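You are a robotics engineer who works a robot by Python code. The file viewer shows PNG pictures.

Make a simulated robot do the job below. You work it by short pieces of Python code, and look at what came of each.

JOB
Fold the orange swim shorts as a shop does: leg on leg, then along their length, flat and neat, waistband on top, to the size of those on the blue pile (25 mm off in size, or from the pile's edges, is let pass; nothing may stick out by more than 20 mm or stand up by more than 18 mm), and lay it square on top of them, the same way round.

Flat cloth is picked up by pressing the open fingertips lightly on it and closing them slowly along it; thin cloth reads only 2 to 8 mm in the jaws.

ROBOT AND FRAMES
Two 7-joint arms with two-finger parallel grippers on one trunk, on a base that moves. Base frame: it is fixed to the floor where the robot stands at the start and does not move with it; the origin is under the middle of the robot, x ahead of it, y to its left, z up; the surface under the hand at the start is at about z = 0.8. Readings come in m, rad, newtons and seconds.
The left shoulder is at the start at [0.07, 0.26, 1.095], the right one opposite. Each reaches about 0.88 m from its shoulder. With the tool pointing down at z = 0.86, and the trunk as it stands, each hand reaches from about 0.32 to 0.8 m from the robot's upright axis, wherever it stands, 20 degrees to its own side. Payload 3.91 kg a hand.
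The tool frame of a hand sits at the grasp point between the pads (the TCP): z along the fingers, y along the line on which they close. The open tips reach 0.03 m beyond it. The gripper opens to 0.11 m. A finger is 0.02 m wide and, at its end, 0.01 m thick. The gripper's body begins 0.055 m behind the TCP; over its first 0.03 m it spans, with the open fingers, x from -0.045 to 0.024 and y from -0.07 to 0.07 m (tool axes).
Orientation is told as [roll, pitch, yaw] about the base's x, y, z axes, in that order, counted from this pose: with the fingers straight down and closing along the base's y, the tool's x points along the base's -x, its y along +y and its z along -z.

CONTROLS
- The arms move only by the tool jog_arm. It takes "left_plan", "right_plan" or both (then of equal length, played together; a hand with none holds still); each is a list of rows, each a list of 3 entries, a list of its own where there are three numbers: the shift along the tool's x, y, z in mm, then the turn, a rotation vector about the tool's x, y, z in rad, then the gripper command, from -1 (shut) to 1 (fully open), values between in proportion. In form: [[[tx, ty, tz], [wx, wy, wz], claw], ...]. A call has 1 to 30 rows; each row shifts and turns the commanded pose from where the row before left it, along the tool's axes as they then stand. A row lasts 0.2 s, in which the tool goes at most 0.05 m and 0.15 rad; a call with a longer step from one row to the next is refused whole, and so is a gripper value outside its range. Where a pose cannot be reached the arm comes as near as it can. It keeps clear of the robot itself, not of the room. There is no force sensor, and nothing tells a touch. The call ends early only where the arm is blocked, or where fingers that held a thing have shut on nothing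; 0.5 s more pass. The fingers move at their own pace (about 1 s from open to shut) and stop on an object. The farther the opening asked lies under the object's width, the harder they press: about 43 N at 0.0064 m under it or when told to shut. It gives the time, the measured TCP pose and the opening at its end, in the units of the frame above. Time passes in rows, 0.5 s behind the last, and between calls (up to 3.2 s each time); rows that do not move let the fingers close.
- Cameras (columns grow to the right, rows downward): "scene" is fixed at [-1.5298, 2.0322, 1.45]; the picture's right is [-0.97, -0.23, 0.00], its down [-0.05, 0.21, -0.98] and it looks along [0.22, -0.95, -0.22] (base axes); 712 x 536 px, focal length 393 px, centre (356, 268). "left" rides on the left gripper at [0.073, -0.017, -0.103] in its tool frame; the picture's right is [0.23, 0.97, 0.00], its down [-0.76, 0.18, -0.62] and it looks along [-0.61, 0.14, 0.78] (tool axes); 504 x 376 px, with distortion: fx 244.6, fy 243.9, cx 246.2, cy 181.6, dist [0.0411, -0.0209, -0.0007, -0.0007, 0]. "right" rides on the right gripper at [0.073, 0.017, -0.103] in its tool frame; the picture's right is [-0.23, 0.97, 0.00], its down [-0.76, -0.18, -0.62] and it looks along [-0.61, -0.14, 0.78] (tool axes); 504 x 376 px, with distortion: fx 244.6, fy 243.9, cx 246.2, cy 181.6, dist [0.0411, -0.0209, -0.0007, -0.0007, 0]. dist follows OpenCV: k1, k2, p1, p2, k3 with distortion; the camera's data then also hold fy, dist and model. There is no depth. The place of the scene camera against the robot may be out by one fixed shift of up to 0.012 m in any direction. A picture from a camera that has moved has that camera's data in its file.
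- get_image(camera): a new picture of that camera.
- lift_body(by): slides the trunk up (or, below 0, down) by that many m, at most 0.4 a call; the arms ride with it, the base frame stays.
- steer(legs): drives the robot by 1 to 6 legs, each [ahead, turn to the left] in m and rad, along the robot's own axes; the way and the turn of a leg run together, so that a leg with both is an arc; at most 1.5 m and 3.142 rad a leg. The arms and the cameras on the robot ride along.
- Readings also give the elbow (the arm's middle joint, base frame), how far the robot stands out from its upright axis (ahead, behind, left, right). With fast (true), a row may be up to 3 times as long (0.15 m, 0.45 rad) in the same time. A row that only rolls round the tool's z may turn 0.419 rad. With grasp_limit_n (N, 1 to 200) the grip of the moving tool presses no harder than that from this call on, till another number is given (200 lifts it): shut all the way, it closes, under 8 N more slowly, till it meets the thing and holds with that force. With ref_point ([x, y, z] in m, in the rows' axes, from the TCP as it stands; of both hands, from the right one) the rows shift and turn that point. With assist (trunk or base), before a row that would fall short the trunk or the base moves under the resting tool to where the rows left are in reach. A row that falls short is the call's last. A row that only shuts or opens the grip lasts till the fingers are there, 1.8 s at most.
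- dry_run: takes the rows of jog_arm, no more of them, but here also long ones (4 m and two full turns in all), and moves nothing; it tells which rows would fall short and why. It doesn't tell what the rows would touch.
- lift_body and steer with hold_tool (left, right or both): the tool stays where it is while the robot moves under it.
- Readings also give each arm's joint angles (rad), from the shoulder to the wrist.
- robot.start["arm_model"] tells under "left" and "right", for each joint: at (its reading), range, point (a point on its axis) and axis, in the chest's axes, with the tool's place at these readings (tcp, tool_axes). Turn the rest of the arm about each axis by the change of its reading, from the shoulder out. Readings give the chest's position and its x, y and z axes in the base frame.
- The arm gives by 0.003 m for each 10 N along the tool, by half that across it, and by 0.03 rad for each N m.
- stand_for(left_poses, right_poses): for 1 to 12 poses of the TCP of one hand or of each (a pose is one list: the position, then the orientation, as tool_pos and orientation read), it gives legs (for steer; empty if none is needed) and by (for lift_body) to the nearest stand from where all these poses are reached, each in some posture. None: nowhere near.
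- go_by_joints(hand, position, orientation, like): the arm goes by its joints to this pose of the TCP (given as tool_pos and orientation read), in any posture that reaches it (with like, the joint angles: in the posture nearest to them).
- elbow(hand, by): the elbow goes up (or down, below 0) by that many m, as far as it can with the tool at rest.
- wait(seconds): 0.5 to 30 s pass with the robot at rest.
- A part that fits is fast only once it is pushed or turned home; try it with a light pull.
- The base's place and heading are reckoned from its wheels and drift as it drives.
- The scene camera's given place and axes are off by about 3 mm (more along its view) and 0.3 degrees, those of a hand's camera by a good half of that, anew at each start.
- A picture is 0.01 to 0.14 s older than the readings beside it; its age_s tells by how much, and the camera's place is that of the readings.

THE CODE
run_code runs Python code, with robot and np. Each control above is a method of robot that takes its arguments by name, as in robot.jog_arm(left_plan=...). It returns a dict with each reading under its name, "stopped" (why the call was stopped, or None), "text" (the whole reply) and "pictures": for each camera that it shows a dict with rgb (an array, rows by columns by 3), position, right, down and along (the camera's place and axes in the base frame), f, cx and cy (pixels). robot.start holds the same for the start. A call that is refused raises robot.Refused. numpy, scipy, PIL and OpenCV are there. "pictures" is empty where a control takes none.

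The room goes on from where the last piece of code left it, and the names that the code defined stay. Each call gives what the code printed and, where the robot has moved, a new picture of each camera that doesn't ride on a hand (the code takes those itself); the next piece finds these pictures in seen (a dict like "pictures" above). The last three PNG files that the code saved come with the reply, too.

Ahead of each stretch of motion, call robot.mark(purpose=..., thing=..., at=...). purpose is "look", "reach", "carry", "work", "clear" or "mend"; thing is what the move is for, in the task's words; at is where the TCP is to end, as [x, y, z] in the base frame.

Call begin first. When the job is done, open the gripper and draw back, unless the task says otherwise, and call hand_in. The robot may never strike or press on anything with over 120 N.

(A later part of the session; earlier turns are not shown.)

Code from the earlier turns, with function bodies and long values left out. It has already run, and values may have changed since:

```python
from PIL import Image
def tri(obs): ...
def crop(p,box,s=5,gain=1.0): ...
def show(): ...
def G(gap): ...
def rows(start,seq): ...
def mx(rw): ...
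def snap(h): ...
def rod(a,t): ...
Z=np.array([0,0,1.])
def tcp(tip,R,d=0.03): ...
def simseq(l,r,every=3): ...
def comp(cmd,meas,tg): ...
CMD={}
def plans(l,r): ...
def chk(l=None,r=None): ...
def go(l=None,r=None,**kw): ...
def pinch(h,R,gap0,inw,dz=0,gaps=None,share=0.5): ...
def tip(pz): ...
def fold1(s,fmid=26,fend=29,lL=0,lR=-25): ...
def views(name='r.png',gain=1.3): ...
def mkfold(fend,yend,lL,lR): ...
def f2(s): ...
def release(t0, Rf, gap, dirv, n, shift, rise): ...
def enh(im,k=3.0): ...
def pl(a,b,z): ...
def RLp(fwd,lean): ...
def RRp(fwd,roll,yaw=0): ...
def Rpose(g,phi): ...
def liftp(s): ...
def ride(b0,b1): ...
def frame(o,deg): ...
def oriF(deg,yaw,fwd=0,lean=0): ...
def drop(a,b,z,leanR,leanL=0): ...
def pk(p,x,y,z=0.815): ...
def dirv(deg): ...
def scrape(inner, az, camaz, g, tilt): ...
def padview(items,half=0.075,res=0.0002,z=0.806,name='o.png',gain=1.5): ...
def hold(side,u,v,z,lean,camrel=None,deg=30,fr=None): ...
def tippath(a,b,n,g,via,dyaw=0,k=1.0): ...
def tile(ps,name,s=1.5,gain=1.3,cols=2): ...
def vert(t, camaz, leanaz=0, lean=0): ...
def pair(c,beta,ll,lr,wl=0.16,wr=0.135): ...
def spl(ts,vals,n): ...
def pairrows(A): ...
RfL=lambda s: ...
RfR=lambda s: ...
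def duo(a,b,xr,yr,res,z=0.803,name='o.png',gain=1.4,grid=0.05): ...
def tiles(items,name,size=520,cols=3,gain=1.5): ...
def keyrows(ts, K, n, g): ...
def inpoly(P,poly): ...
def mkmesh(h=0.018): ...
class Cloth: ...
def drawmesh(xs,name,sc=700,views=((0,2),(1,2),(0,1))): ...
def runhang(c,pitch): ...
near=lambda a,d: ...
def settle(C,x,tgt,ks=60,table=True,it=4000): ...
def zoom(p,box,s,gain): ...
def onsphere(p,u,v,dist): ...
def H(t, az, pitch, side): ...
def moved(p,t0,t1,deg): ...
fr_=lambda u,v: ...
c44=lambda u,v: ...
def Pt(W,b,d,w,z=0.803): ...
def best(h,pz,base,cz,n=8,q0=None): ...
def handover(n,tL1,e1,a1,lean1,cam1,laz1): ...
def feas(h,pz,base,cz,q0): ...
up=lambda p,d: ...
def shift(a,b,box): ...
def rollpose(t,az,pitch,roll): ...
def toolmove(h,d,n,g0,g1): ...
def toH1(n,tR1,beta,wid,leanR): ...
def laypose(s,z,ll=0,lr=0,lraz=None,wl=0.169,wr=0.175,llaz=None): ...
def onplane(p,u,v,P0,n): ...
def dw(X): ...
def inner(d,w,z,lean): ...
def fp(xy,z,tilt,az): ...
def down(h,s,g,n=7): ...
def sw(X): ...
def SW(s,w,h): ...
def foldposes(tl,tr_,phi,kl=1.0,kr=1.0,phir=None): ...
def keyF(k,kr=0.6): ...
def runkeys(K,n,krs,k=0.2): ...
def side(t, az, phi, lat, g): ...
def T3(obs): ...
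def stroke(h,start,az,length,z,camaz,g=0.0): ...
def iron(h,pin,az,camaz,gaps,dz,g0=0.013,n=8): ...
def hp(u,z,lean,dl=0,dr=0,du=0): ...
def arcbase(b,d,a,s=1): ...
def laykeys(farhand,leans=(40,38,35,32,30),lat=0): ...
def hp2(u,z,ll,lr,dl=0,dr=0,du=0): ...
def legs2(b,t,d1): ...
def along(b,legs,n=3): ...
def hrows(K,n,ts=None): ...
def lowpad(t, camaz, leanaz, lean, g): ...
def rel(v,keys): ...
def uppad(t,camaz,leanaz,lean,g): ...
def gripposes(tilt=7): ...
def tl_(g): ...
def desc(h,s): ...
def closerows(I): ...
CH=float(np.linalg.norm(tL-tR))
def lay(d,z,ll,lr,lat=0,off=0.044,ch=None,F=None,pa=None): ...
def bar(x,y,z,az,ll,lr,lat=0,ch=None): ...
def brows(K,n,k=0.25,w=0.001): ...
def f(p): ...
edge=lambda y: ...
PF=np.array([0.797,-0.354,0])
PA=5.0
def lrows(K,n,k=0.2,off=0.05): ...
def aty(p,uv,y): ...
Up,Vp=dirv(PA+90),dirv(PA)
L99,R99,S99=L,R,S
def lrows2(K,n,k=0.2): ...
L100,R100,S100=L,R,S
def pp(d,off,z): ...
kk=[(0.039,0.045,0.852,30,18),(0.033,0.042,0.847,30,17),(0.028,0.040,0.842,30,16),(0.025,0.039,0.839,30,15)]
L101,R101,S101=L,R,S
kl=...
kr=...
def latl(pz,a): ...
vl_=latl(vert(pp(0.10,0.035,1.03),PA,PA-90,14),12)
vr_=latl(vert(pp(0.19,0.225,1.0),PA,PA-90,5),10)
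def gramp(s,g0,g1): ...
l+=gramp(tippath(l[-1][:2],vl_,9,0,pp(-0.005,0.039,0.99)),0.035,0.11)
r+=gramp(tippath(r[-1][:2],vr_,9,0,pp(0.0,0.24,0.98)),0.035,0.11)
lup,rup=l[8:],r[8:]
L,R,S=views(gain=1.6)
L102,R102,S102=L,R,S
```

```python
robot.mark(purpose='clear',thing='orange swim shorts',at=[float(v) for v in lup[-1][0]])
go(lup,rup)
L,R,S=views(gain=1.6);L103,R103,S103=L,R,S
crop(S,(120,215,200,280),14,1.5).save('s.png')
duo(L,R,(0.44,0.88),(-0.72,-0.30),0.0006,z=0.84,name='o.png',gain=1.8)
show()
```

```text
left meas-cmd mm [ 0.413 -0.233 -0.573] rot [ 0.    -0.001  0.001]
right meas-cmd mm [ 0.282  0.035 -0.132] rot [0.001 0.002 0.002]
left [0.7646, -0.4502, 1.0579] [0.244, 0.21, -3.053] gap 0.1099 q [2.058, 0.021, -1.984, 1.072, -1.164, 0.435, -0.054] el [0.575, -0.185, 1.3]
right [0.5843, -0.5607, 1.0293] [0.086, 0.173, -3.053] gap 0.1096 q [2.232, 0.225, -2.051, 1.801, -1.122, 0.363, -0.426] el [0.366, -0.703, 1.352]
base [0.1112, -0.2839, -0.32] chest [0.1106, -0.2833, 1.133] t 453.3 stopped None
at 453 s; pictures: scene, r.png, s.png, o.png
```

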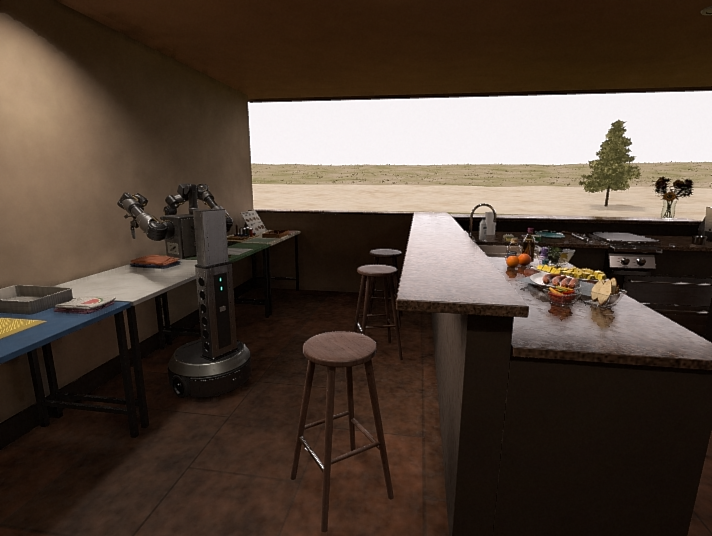

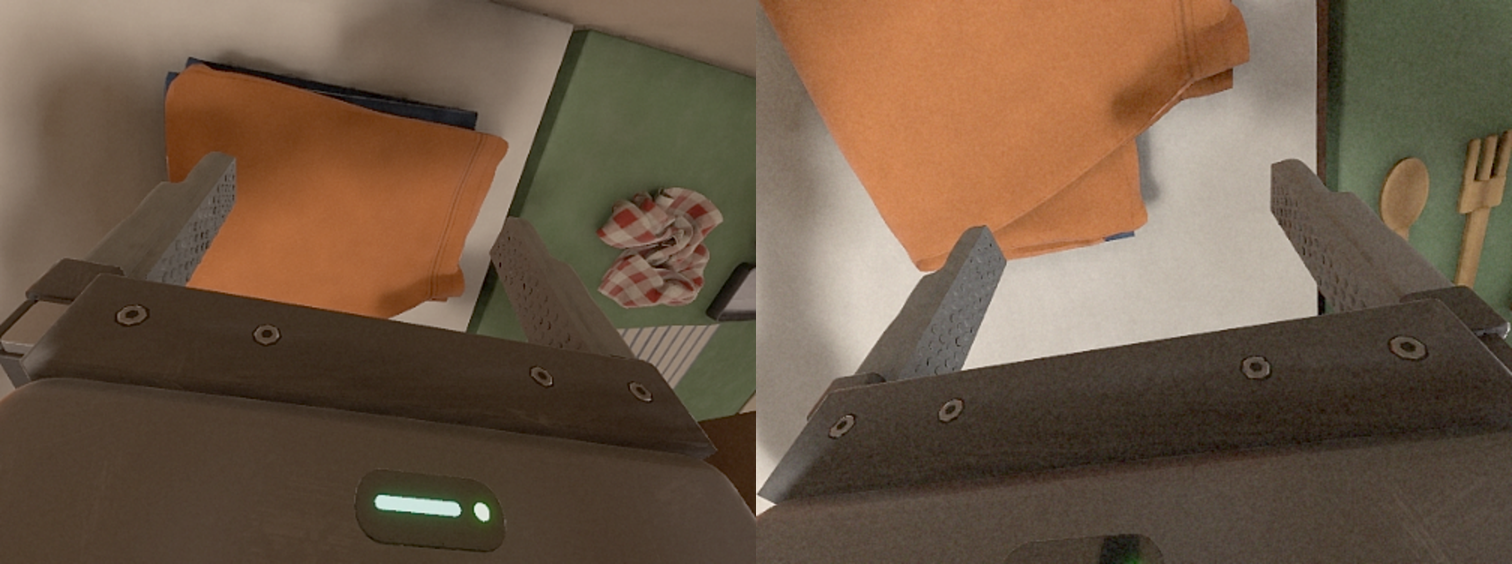

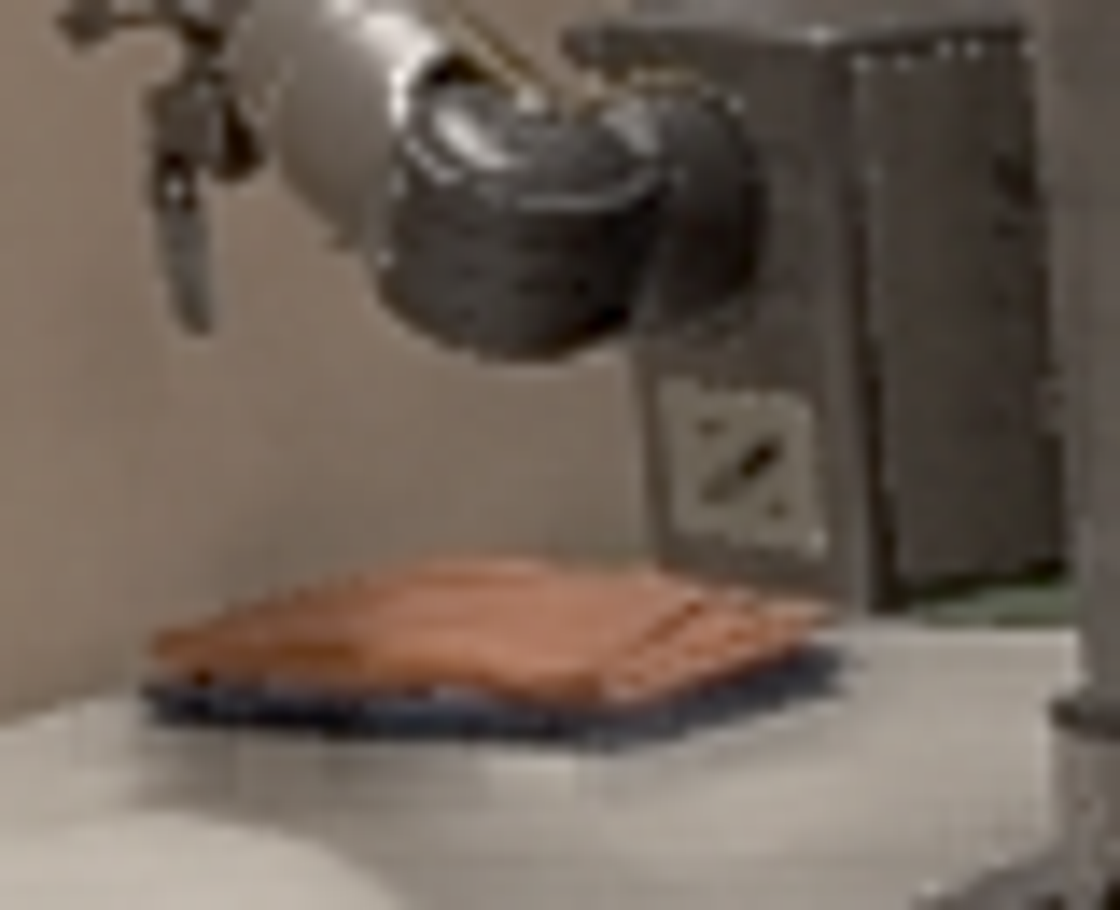

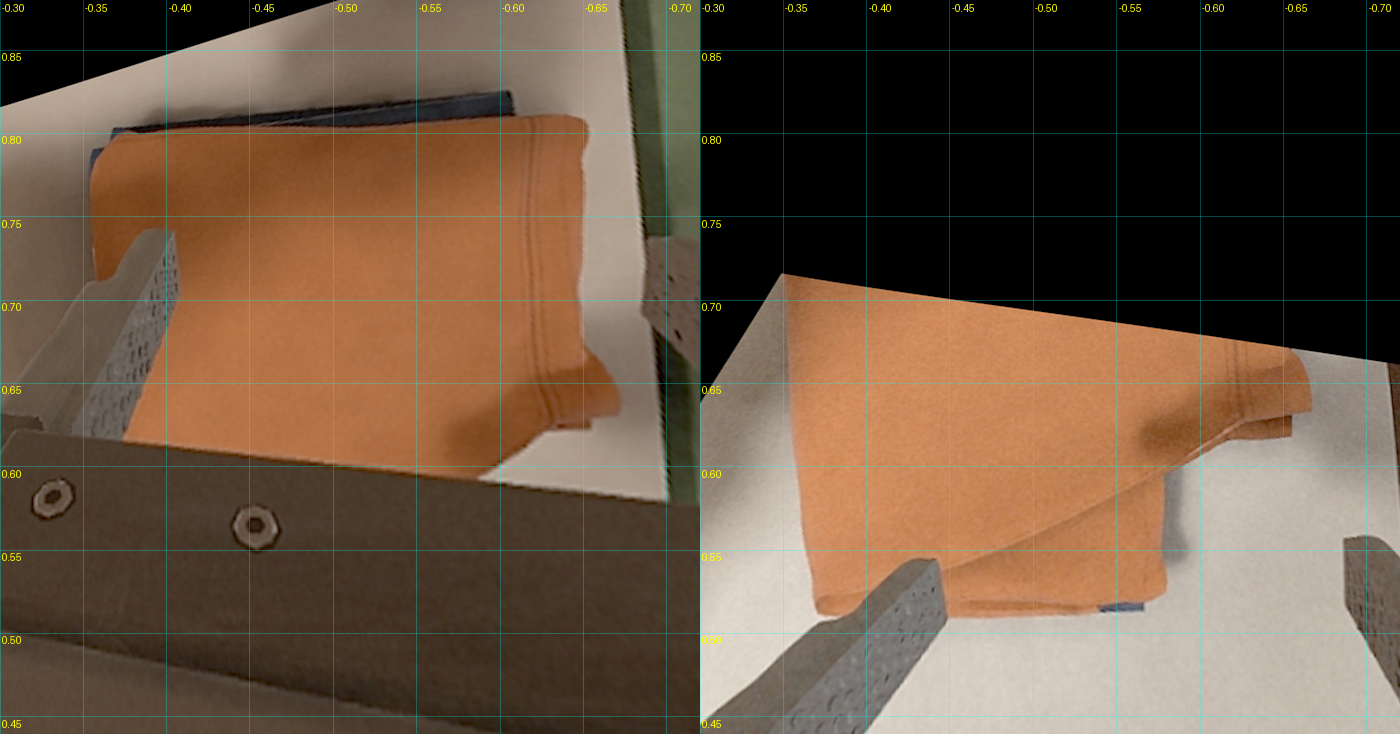

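```python
def avg(cam,n=6):
    ps=[snap(cam) for _ in range(n)];p=dict(ps[0]);p['rgb']=np.mean([q['rgb'].astype(float) for q in ps],0).round().astype(np.uint8);return p
L103,R103,S103=avg('left'),avg('right'),avg('scene')
a=zoom(L103,(250,60,350,220),6,1.7);b=zoom(R103,(220,0,340,170),6,1.7);c=zoom(L102,(420,170,504,280),6,1.7)
W=Image.new('RGB',(a.width+b.width+c.width,max(a.height,b.height)));W.paste(a,(0,0));W.paste(b,(a.width,0));W.paste(c,(a.width+b.width,0));W.save('z.png')
crop(S103,(125,248,187,274),24,1.5).save('s.png')
```

```text
at 453 s; pictures: z.png, s.png
```

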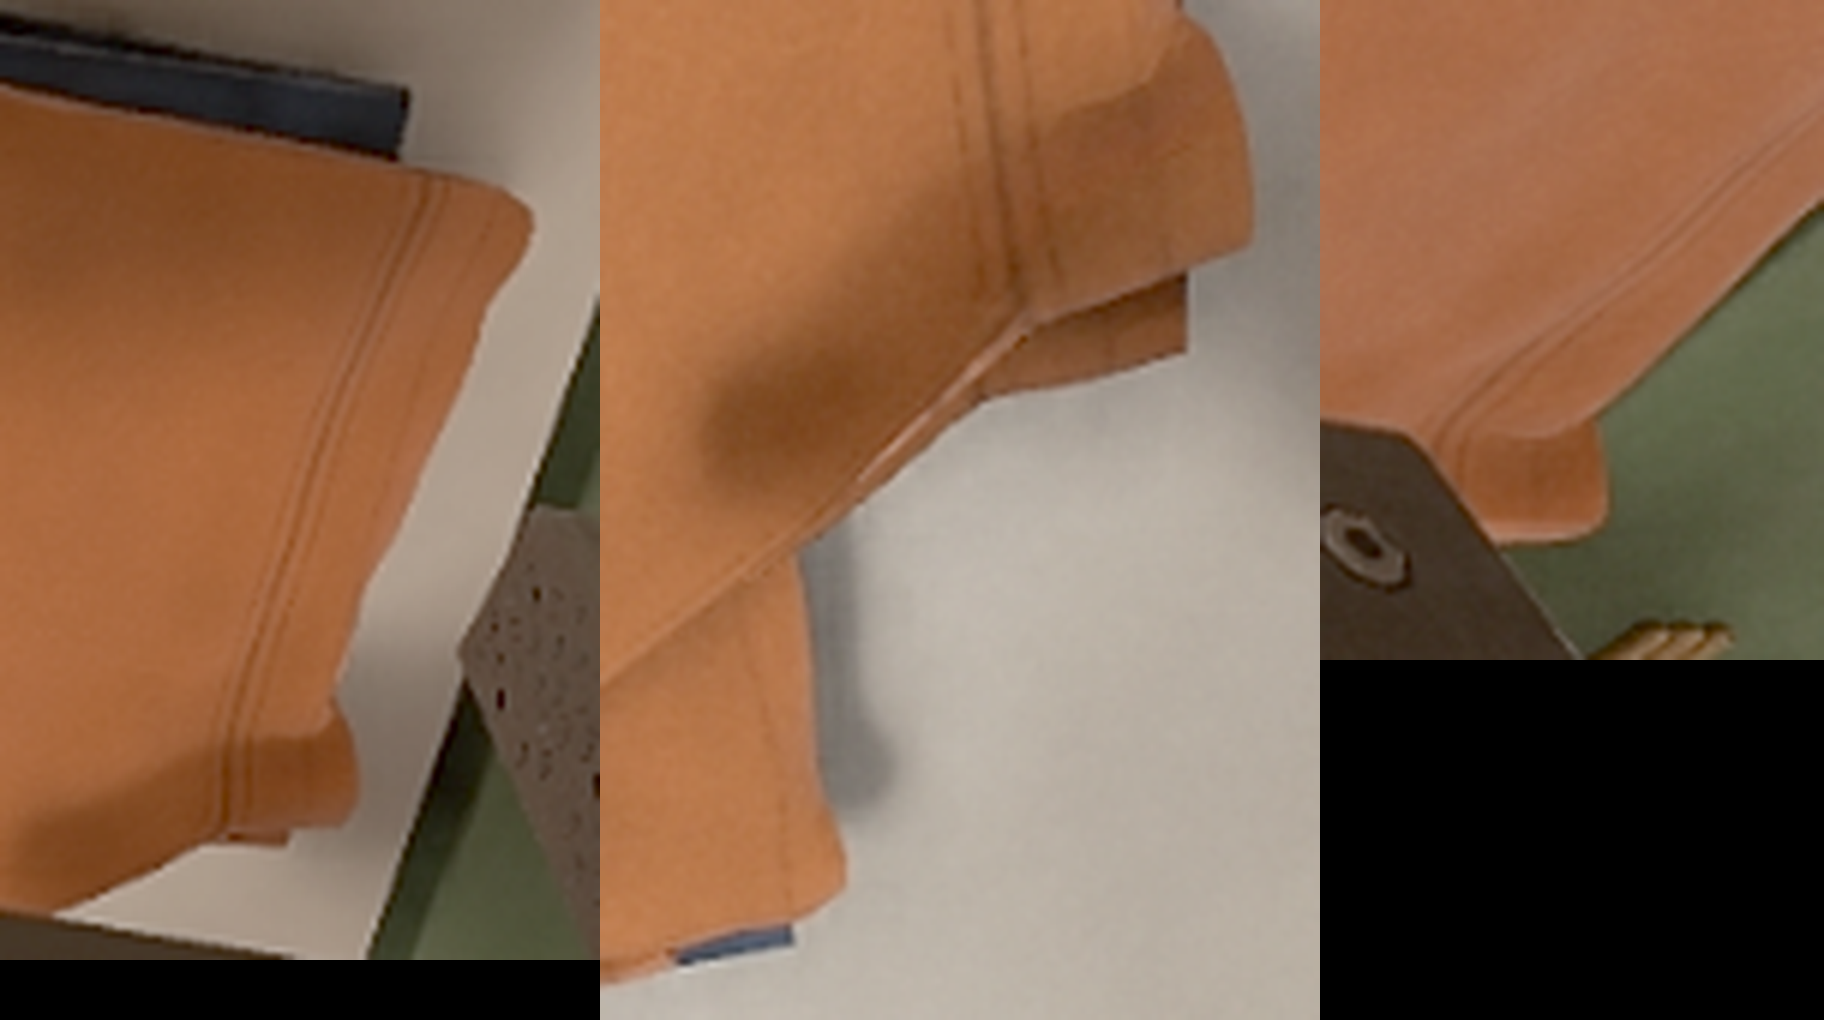

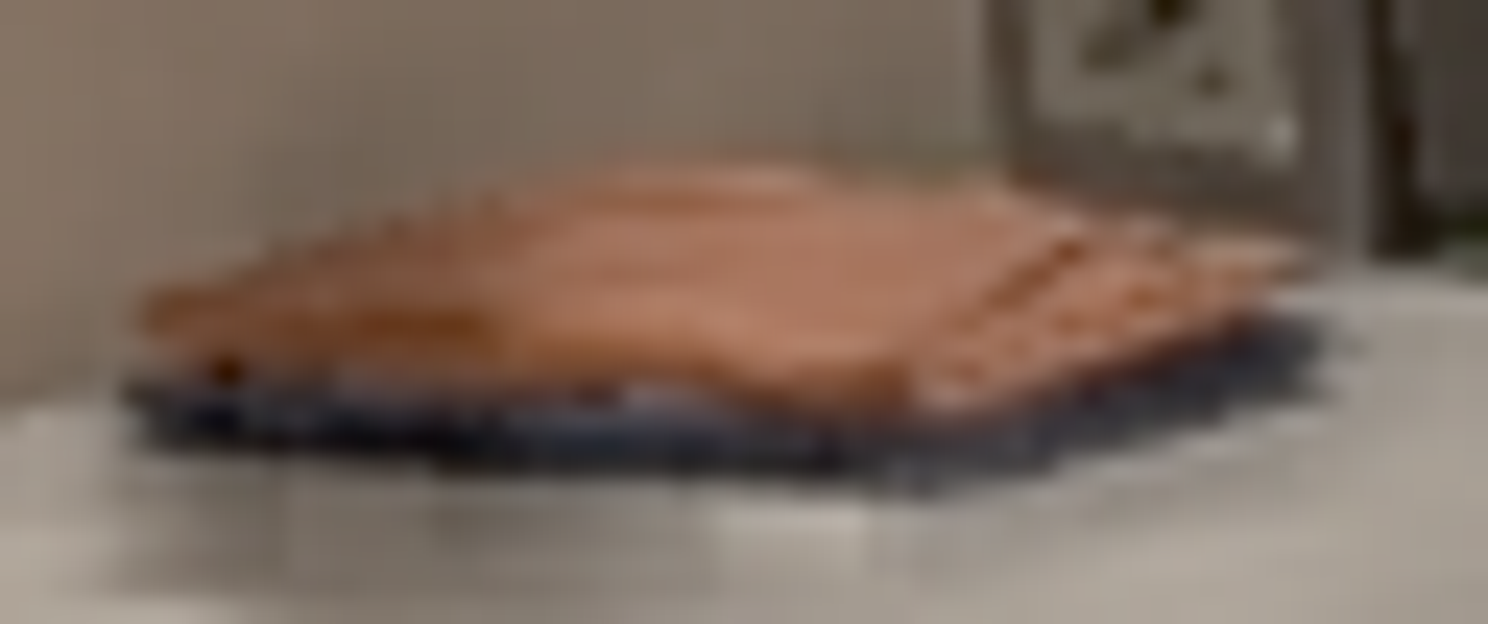

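```python
fl=lambda u,v:(L103,250+u/6-.5,60+v/6-.5);fr=lambda u,v:(R103,220+(u-600)/6-.5,v/6-.5);f2=lambda u,v:(L102,420+(u-1320)/6-.5,170+v/6-.5)
def rep(n,obs):
    X,e=tri(obs);print(n,X.round(4),'d %.4f off %.4f'%((PF-X)@Up,(PF-X)@Vp),np.round(e,4));return X
rep('A top side corner',[fl(345,825),fr(1250,245)]);rep('A3',[fl(345,825),fr(1250,245),f2(1600,532)])
rep('B low side corner',[fl(287,845),fr(1187,350)])
rep('C seam at side',[fl(228,833),fr(1022,315)])
rep('D pleat',[fl(335,700),fr(1180,10)]);rep('D3',[fl(335,700),fr(1180,10),f2(1592,418)])
q=lambda p,u,v,o=0:(p,(u-o)/1.5-.5,v/1.5-.5)
rep('E waist far',[fl(530,210),q(L101,662,141)])
rep('F blue far',[fl(408,92),q(L101,647,113),q(L100,635,93),q(L99,316,9)])
rep('G fold far peak',[q(L103,199,64),q(L102,514,111)])
rep('blue FL low',[q(L103,188,58),q(L102,469,82),q(L101,297,62)])
rep('blue FL top',[q(L103,166,73),q(L102,445,112),q(L101,275,111)])
rep('hem corner',[fr(843,880),q(R101,1467,170,756)])
a=zoom(L103,(95,25,215,135),7,2.0);b=zoom(L102,(250,45,400,170),6,2.0)
W=Image.new('RGB',(a.width+b.width,max(a.height,b.height)));W.paste(a,(0,0));W.paste(b,(a.width,0));W.save('z.png')
a=zoom(R103,(70,90,290,200),6,1.7);b=zoom(R102,(270,60,504,170),6,1.7)
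W=Image.new('RGB',(b.width,a.height+b.height));W.paste(a,(0,0));W.paste(b,(0,a.height));W.save('y.png')
```

```text
A top side corner [ 0.635 -0.665  0.846] d 0.2960 off 0.1887 [0.002 0.002]
A3 [ 0.639 -0.664  0.852] d 0.2954 off 0.1841 [0.002 0.006 0.008]
B low side corner [ 0.619 -0.658  0.834] d 0.2871 off 0.2035 [0.002 0.002]
C seam at side [ 0.631 -0.624  0.851] d 0.2545 off 0.1890 [0.002 0.002]
D pleat [ 0.67  -0.655  0.835] d 0.2893 off 0.1525 [0. 0.]
D3 [ 0.67  -0.653  0.84 ] d 0.2868 off 0.1526 [0.003 0.001 0.002]
E waist far [ 0.81  -0.663  0.822] d 0.3093 off 0.0138 [0.002 0.002]
F blue far [ 0.826 -0.619  0.819] d 0.2666 off -0.0056 [0.001 0.001 0.001 0.001]
G fold far peak [ 0.802 -0.375  0.845] d 0.0211 off -0.0028 [0. 0.]
blue FL low [ 0.802 -0.364  0.81 ] d 0.0102 off -0.0045 [0.    0.001 0.001]
blue FL top [ 0.789 -0.352  0.827] d -0.0028 off 0.0078 [0.    0.    0.001]
hem corner [ 0.533 -0.579  0.847] d 0.2011 off 0.2831 [0.003 0.003]
at 453 s; pictures: z.png, y.png
```

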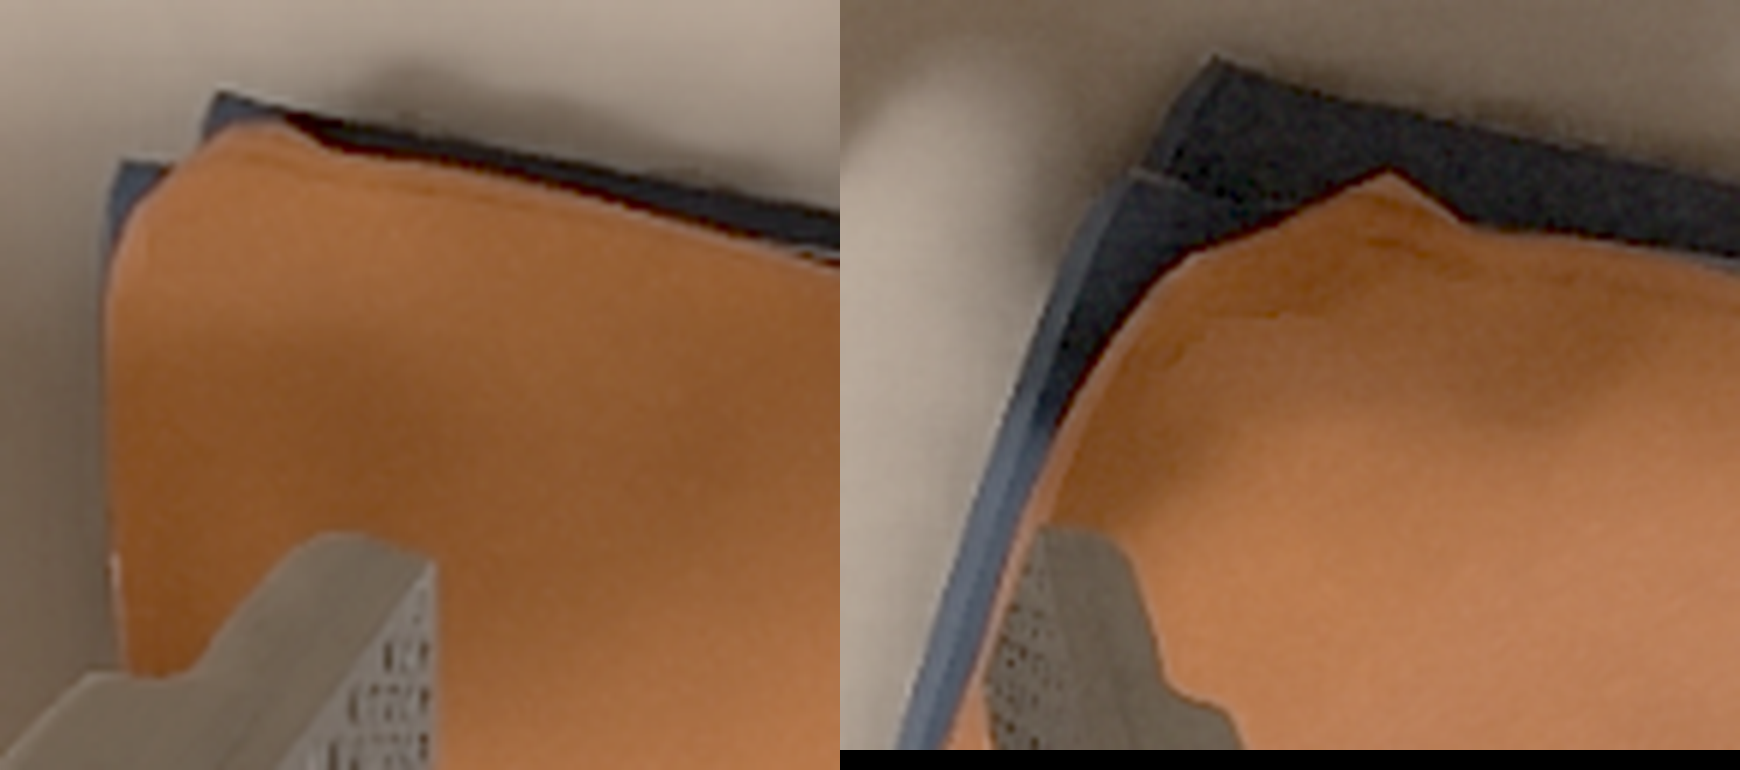

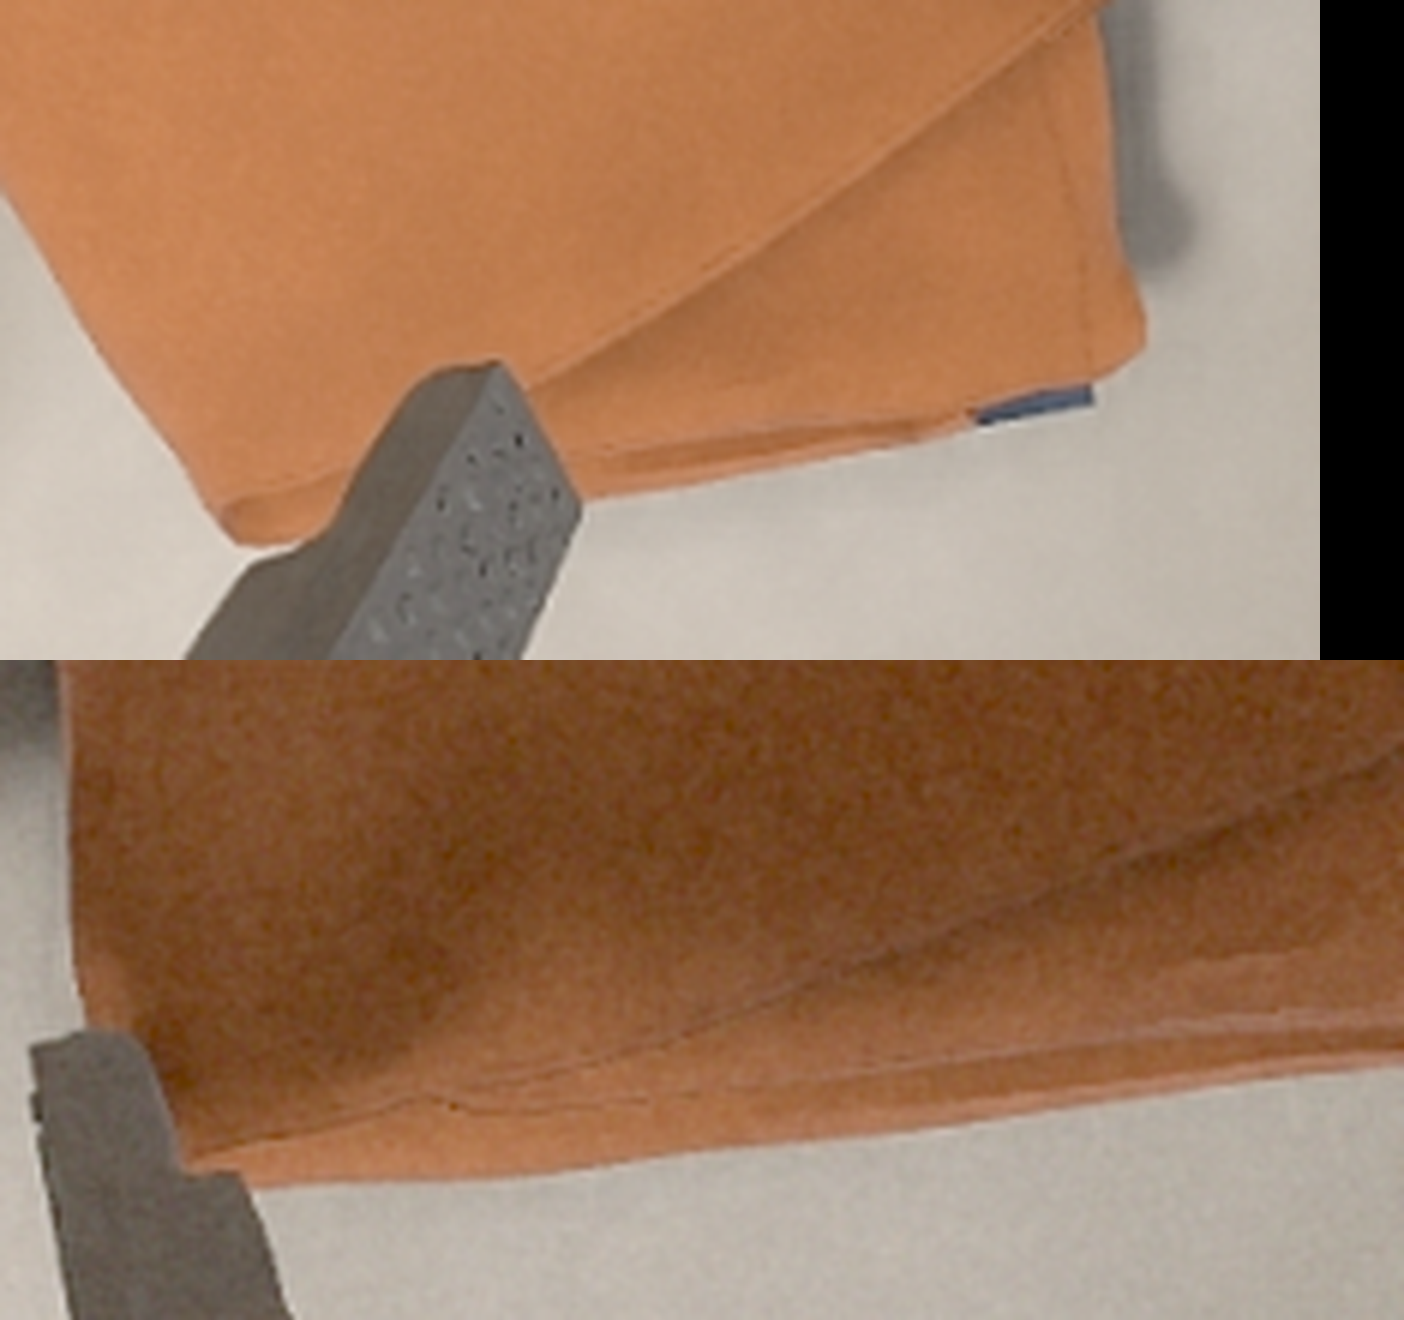

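```python
gp=0.014
def pusher(face,off,z,lean=0): return vert(pp(face-gp/2-0.01,off,z),PA,PA-90,lean)
aL,aR=pusher(-0.02,0.06,0.842),pusher(-0.022,0.24,0.842)
def gramp2(s,g0,g1,n): return [(p[0],p[1],G(g0+(g1-g0)*min(1,(i+1)/n))) for i,p in enumerate(s)]
l=gramp2(tippath(CMD['left'],aL,11,0,pp(-0.04,0.055,0.96)),0.11,gp,7);r=gramp2(tippath(CMD['right'],aR,11,0,pp(-0.04,0.24,0.96)),0.11,gp,7)
fl_=[-0.017,-0.010,-0.003,0.004,0.011,0.017,0.021,0.023];fr_=[-0.019,-0.013,-0.007,-0.001,0.005,0.011,0.015,0.016]
zs=[0.834]+[0.832]*7
lp=[(*pusher(f,0.06,z),G(gp)) for f,z in zip(fl_,zs)];rp=[(*pusher(f,0.24,z),G(gp)) for f,z in zip(fr_,zs)]
print(mx(rows(CMD['left'],l+lp)),mx(rows(CMD['right'],r+rp)));ok=chk(l+lp,r+rp);simseq(l+lp,r+rp,3)
```

```text
(np.float64(28.81107892807904), np.float64(0.034137337330260545)) (np.float64(41.32059545795535), np.float64(0.020712896948519778))
every row is in reach
 0 L 0.000 0.00 [ 2.06  0.06 -1.98  1.13 -1.17  0.42 -0.04] R 0.000 0.00 [ 2.2   0.2  -1.99  1.81 -1.17  0.35 -0.39] arm 0.077 chest 0.232
 3 L 0.000 0.00 [ 2.03  0.21 -1.99  1.36 -1.18  0.37  0.01] R 0.000 0.00 [ 2.15 -0.03 -1.92  1.77 -1.13  0.37 -0.17] arm 0.057 chest 0.214
 6 L 0.000 0.00 [ 1.94  0.27 -2.02  1.44 -1.19  0.33  0.01] R 0.000 0.00 [ 2.04 -0.19 -1.91  1.67 -1.12  0.35 -0.1 ] arm 0.049 chest 0.205
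 9 L 0.000 0.00 [ 1.82  0.24 -2.05  1.37 -1.2   0.31 -0.03] R 0.000 0.00 [ 1.87 -0.26 -1.92  1.57 -1.14  0.29 -0.14] arm 0.044 chest 0.216
12 L 0.000 0.00 [ 1.78  0.2  -2.04  1.3  -1.21  0.31 -0.06] R 0.000 0.00 [ 1.82 -0.24 -1.93  1.56 -1.15  0.25 -0.16] arm 0.043 chest 0.224
15 L 0.000 0.00 [ 1.77  0.14 -2.05  1.22 -1.21  0.33 -0.07] R 0.000 0.00 [ 1.82 -0.2  -1.94  1.59 -1.15  0.24 -0.18] arm 0.043 chest 0.228
18 L 0.000 0.00 [ 1.76  0.11 -2.05  1.17 -1.21  0.35 -0.08] R 0.000 0.00 [ 1.82 -0.17 -1.94  1.61 -1.14  0.23 -0.19] arm 0.043 chest 0.231
at 453 s; pictures: scene
```

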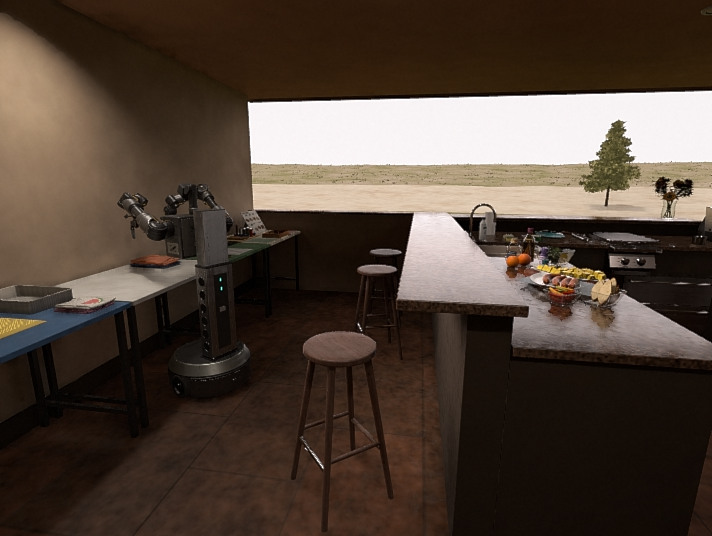

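```python
robot.mark(purpose='work',thing='orange swim shorts (square them on the pile)',at=[float(v) for v in lp[-1][0]])
go(l+lp,r+rp)
L,R,S=views(gain=1.7);L104,R104=L,R;S104=avg('scene',4)
crop(S104,(125,240,187,274),20,1.5).save('s.png')
duo(L,R,(0.44,0.88),(-0.72,-0.30),0.0006,z=0.84,name='o.png',gain=1.8)
show()
```

```text
left meas-cmd mm [-0.151  0.007  0.1  ] rot [ 0.002 -0.002 -0.002]
right meas-cmd mm [0.574 0.521 0.1  ] rot [-0.003 -0.005 -0.004]
left [0.7376, -0.3652, 0.8621] [-0.002, 0.002, -3.056] gap 0.014 q [1.78, 0.093, -2.098, 1.178, -1.175, 0.382, -0.061] el [0.616, -0.168, 1.196]
right [0.5584, -0.3734, 0.8621] [0.003, 0.005, -3.058] gap 0.014 q [1.888, -0.195, -2.033, 1.628, -1.03, 0.276, -0.145] el [0.461, -0.567, 1.233]
base [0.1112, -0.2839, -0.32] chest [0.1101, -0.2828, 1.1319] t 457.5 stopped None
at 458 s; pictures: scene, r.png, s.png, o.png
```

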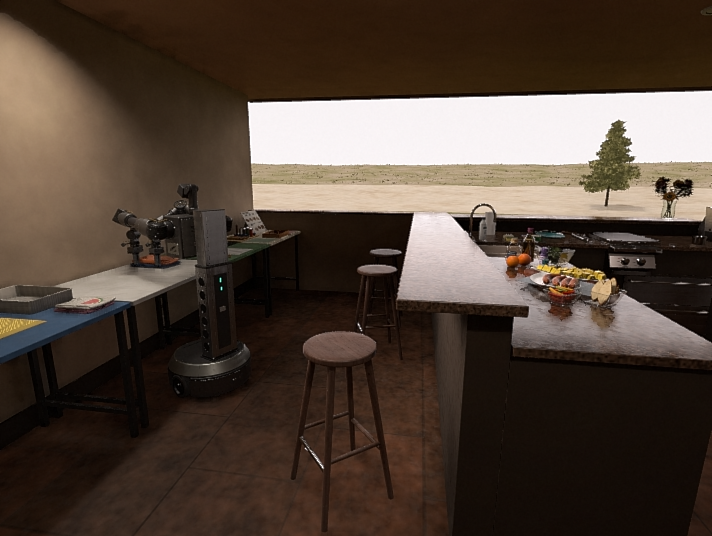

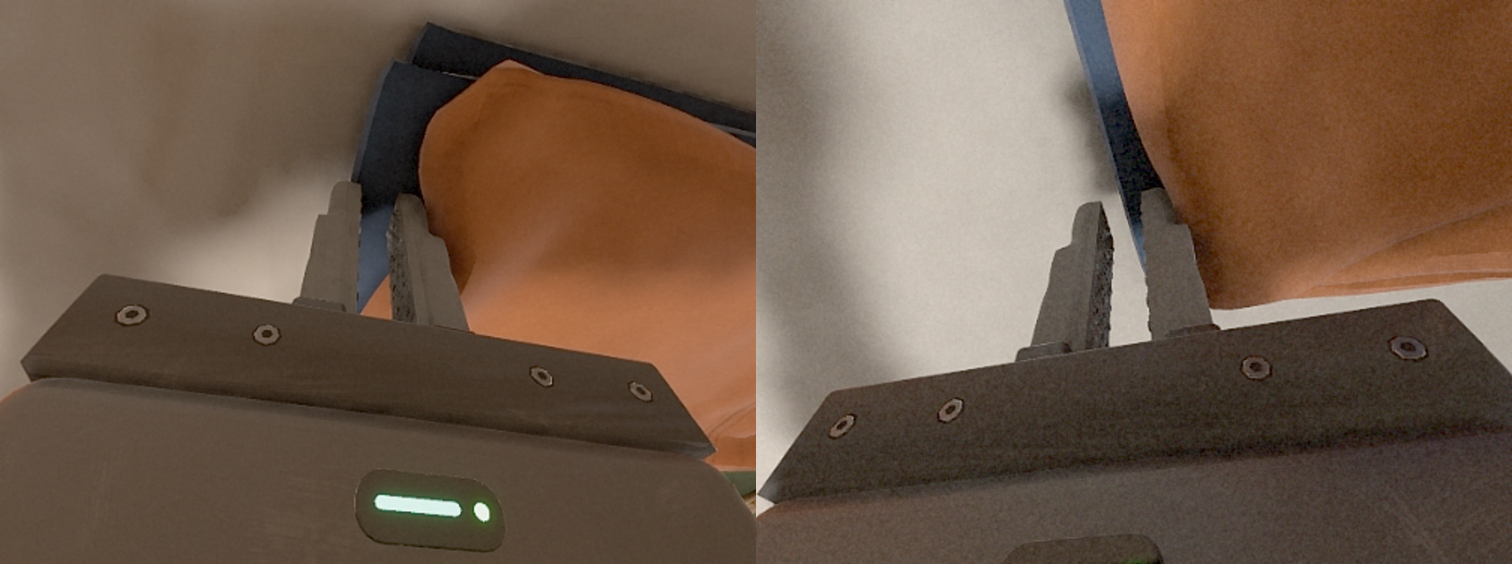

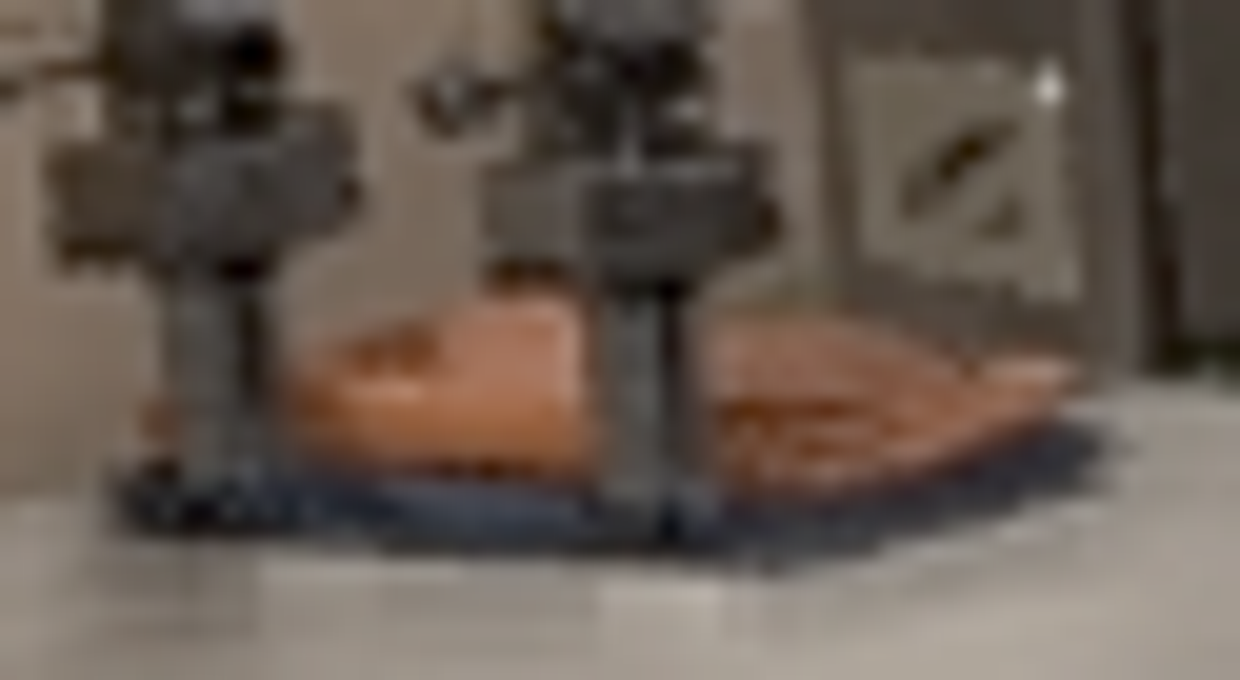

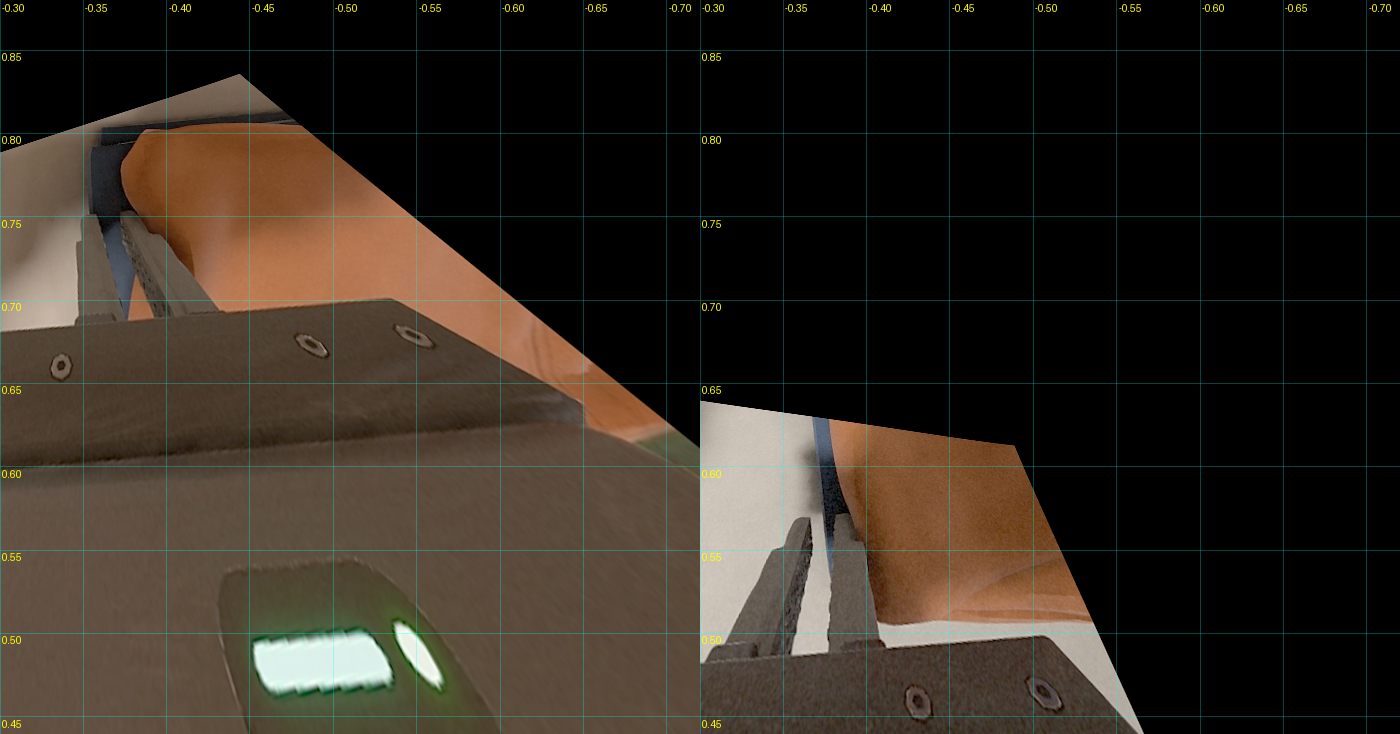

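```python
gc=0.012
def dragp(d,off,z,lean): return lowpad(pp(d,off,z),PA,PA-90,lean,gc)
bL,bR=dragp(0.085,0.03,0.885,28),dragp(0.09,0.235,0.885,26)
l=[(*pusher(0.019,0.06,0.838),G(gp)),(*pusher(0.017,0.06,0.853),G(gp))];r=[(*pusher(0.012,0.24,0.838),G(gp)),(*pusher(0.010,0.24,0.853),G(gp))]
l+=tippath(l[-1][:2],bL[:2],7,G(gc),pp(0.01,0.055,0.905));r+=tippath(r[-1][:2],bR[:2],7,G(gc),pp(0.005,0.24,0.905))
print(mx(rows(CMD['left'],l)),mx(rows(CMD['right'],r)))
robot.mark(purpose='work',thing='orange swim shorts (square them on the pile)',at=[float(v) for v in l[-1][0]])
if chk(l,r): go(l,r)
L,R,S=views(gain=1.7);L105,R105=avg('left',4),avg('right',4);S105=avg('scene',4)
crop(S105,(125,240,187,274),20,1.5).save('s.png')
duo(L105,R105,(0.44,0.88),(-0.72,-0.30),0.0006,z=0.84,name='o.png',gain=1.8)
show()
```

```text
(np.float64(21.95701787584097), np.float64(0.08126)) (np.float64(23.79025989769763), np.float64(0.07545))
every row is in reach
left meas-cmd mm [ 0.043 -0.362 -0.305] rot [-0.003  0.002 -0.002]
right meas-cmd mm [ 0.638 -0.59  -0.494] rot [-0.     0.002 -0.004]
left [0.7738, -0.4329, 0.914] [0.492, -0.002, -3.056] gap 0.0111 q [1.742, 0.26, -1.901, 1.21, -0.853, 0.328, -0.068] el [0.631, -0.108, 1.186]
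right [0.5707, -0.457, 0.9141] [0.454, -0.002, -3.058] gap 0.0111 q [2.068, -0.344, -2.194, 1.58, -1.262, 0.407, -0.222] el [0.441, -0.507, 1.282]
base [0.1112, -0.2839, -0.32] chest [0.1103, -0.2834, 1.1324] t 460.0 stopped None
at 460 s; pictures: scene, r.png, s.png, o.png
```

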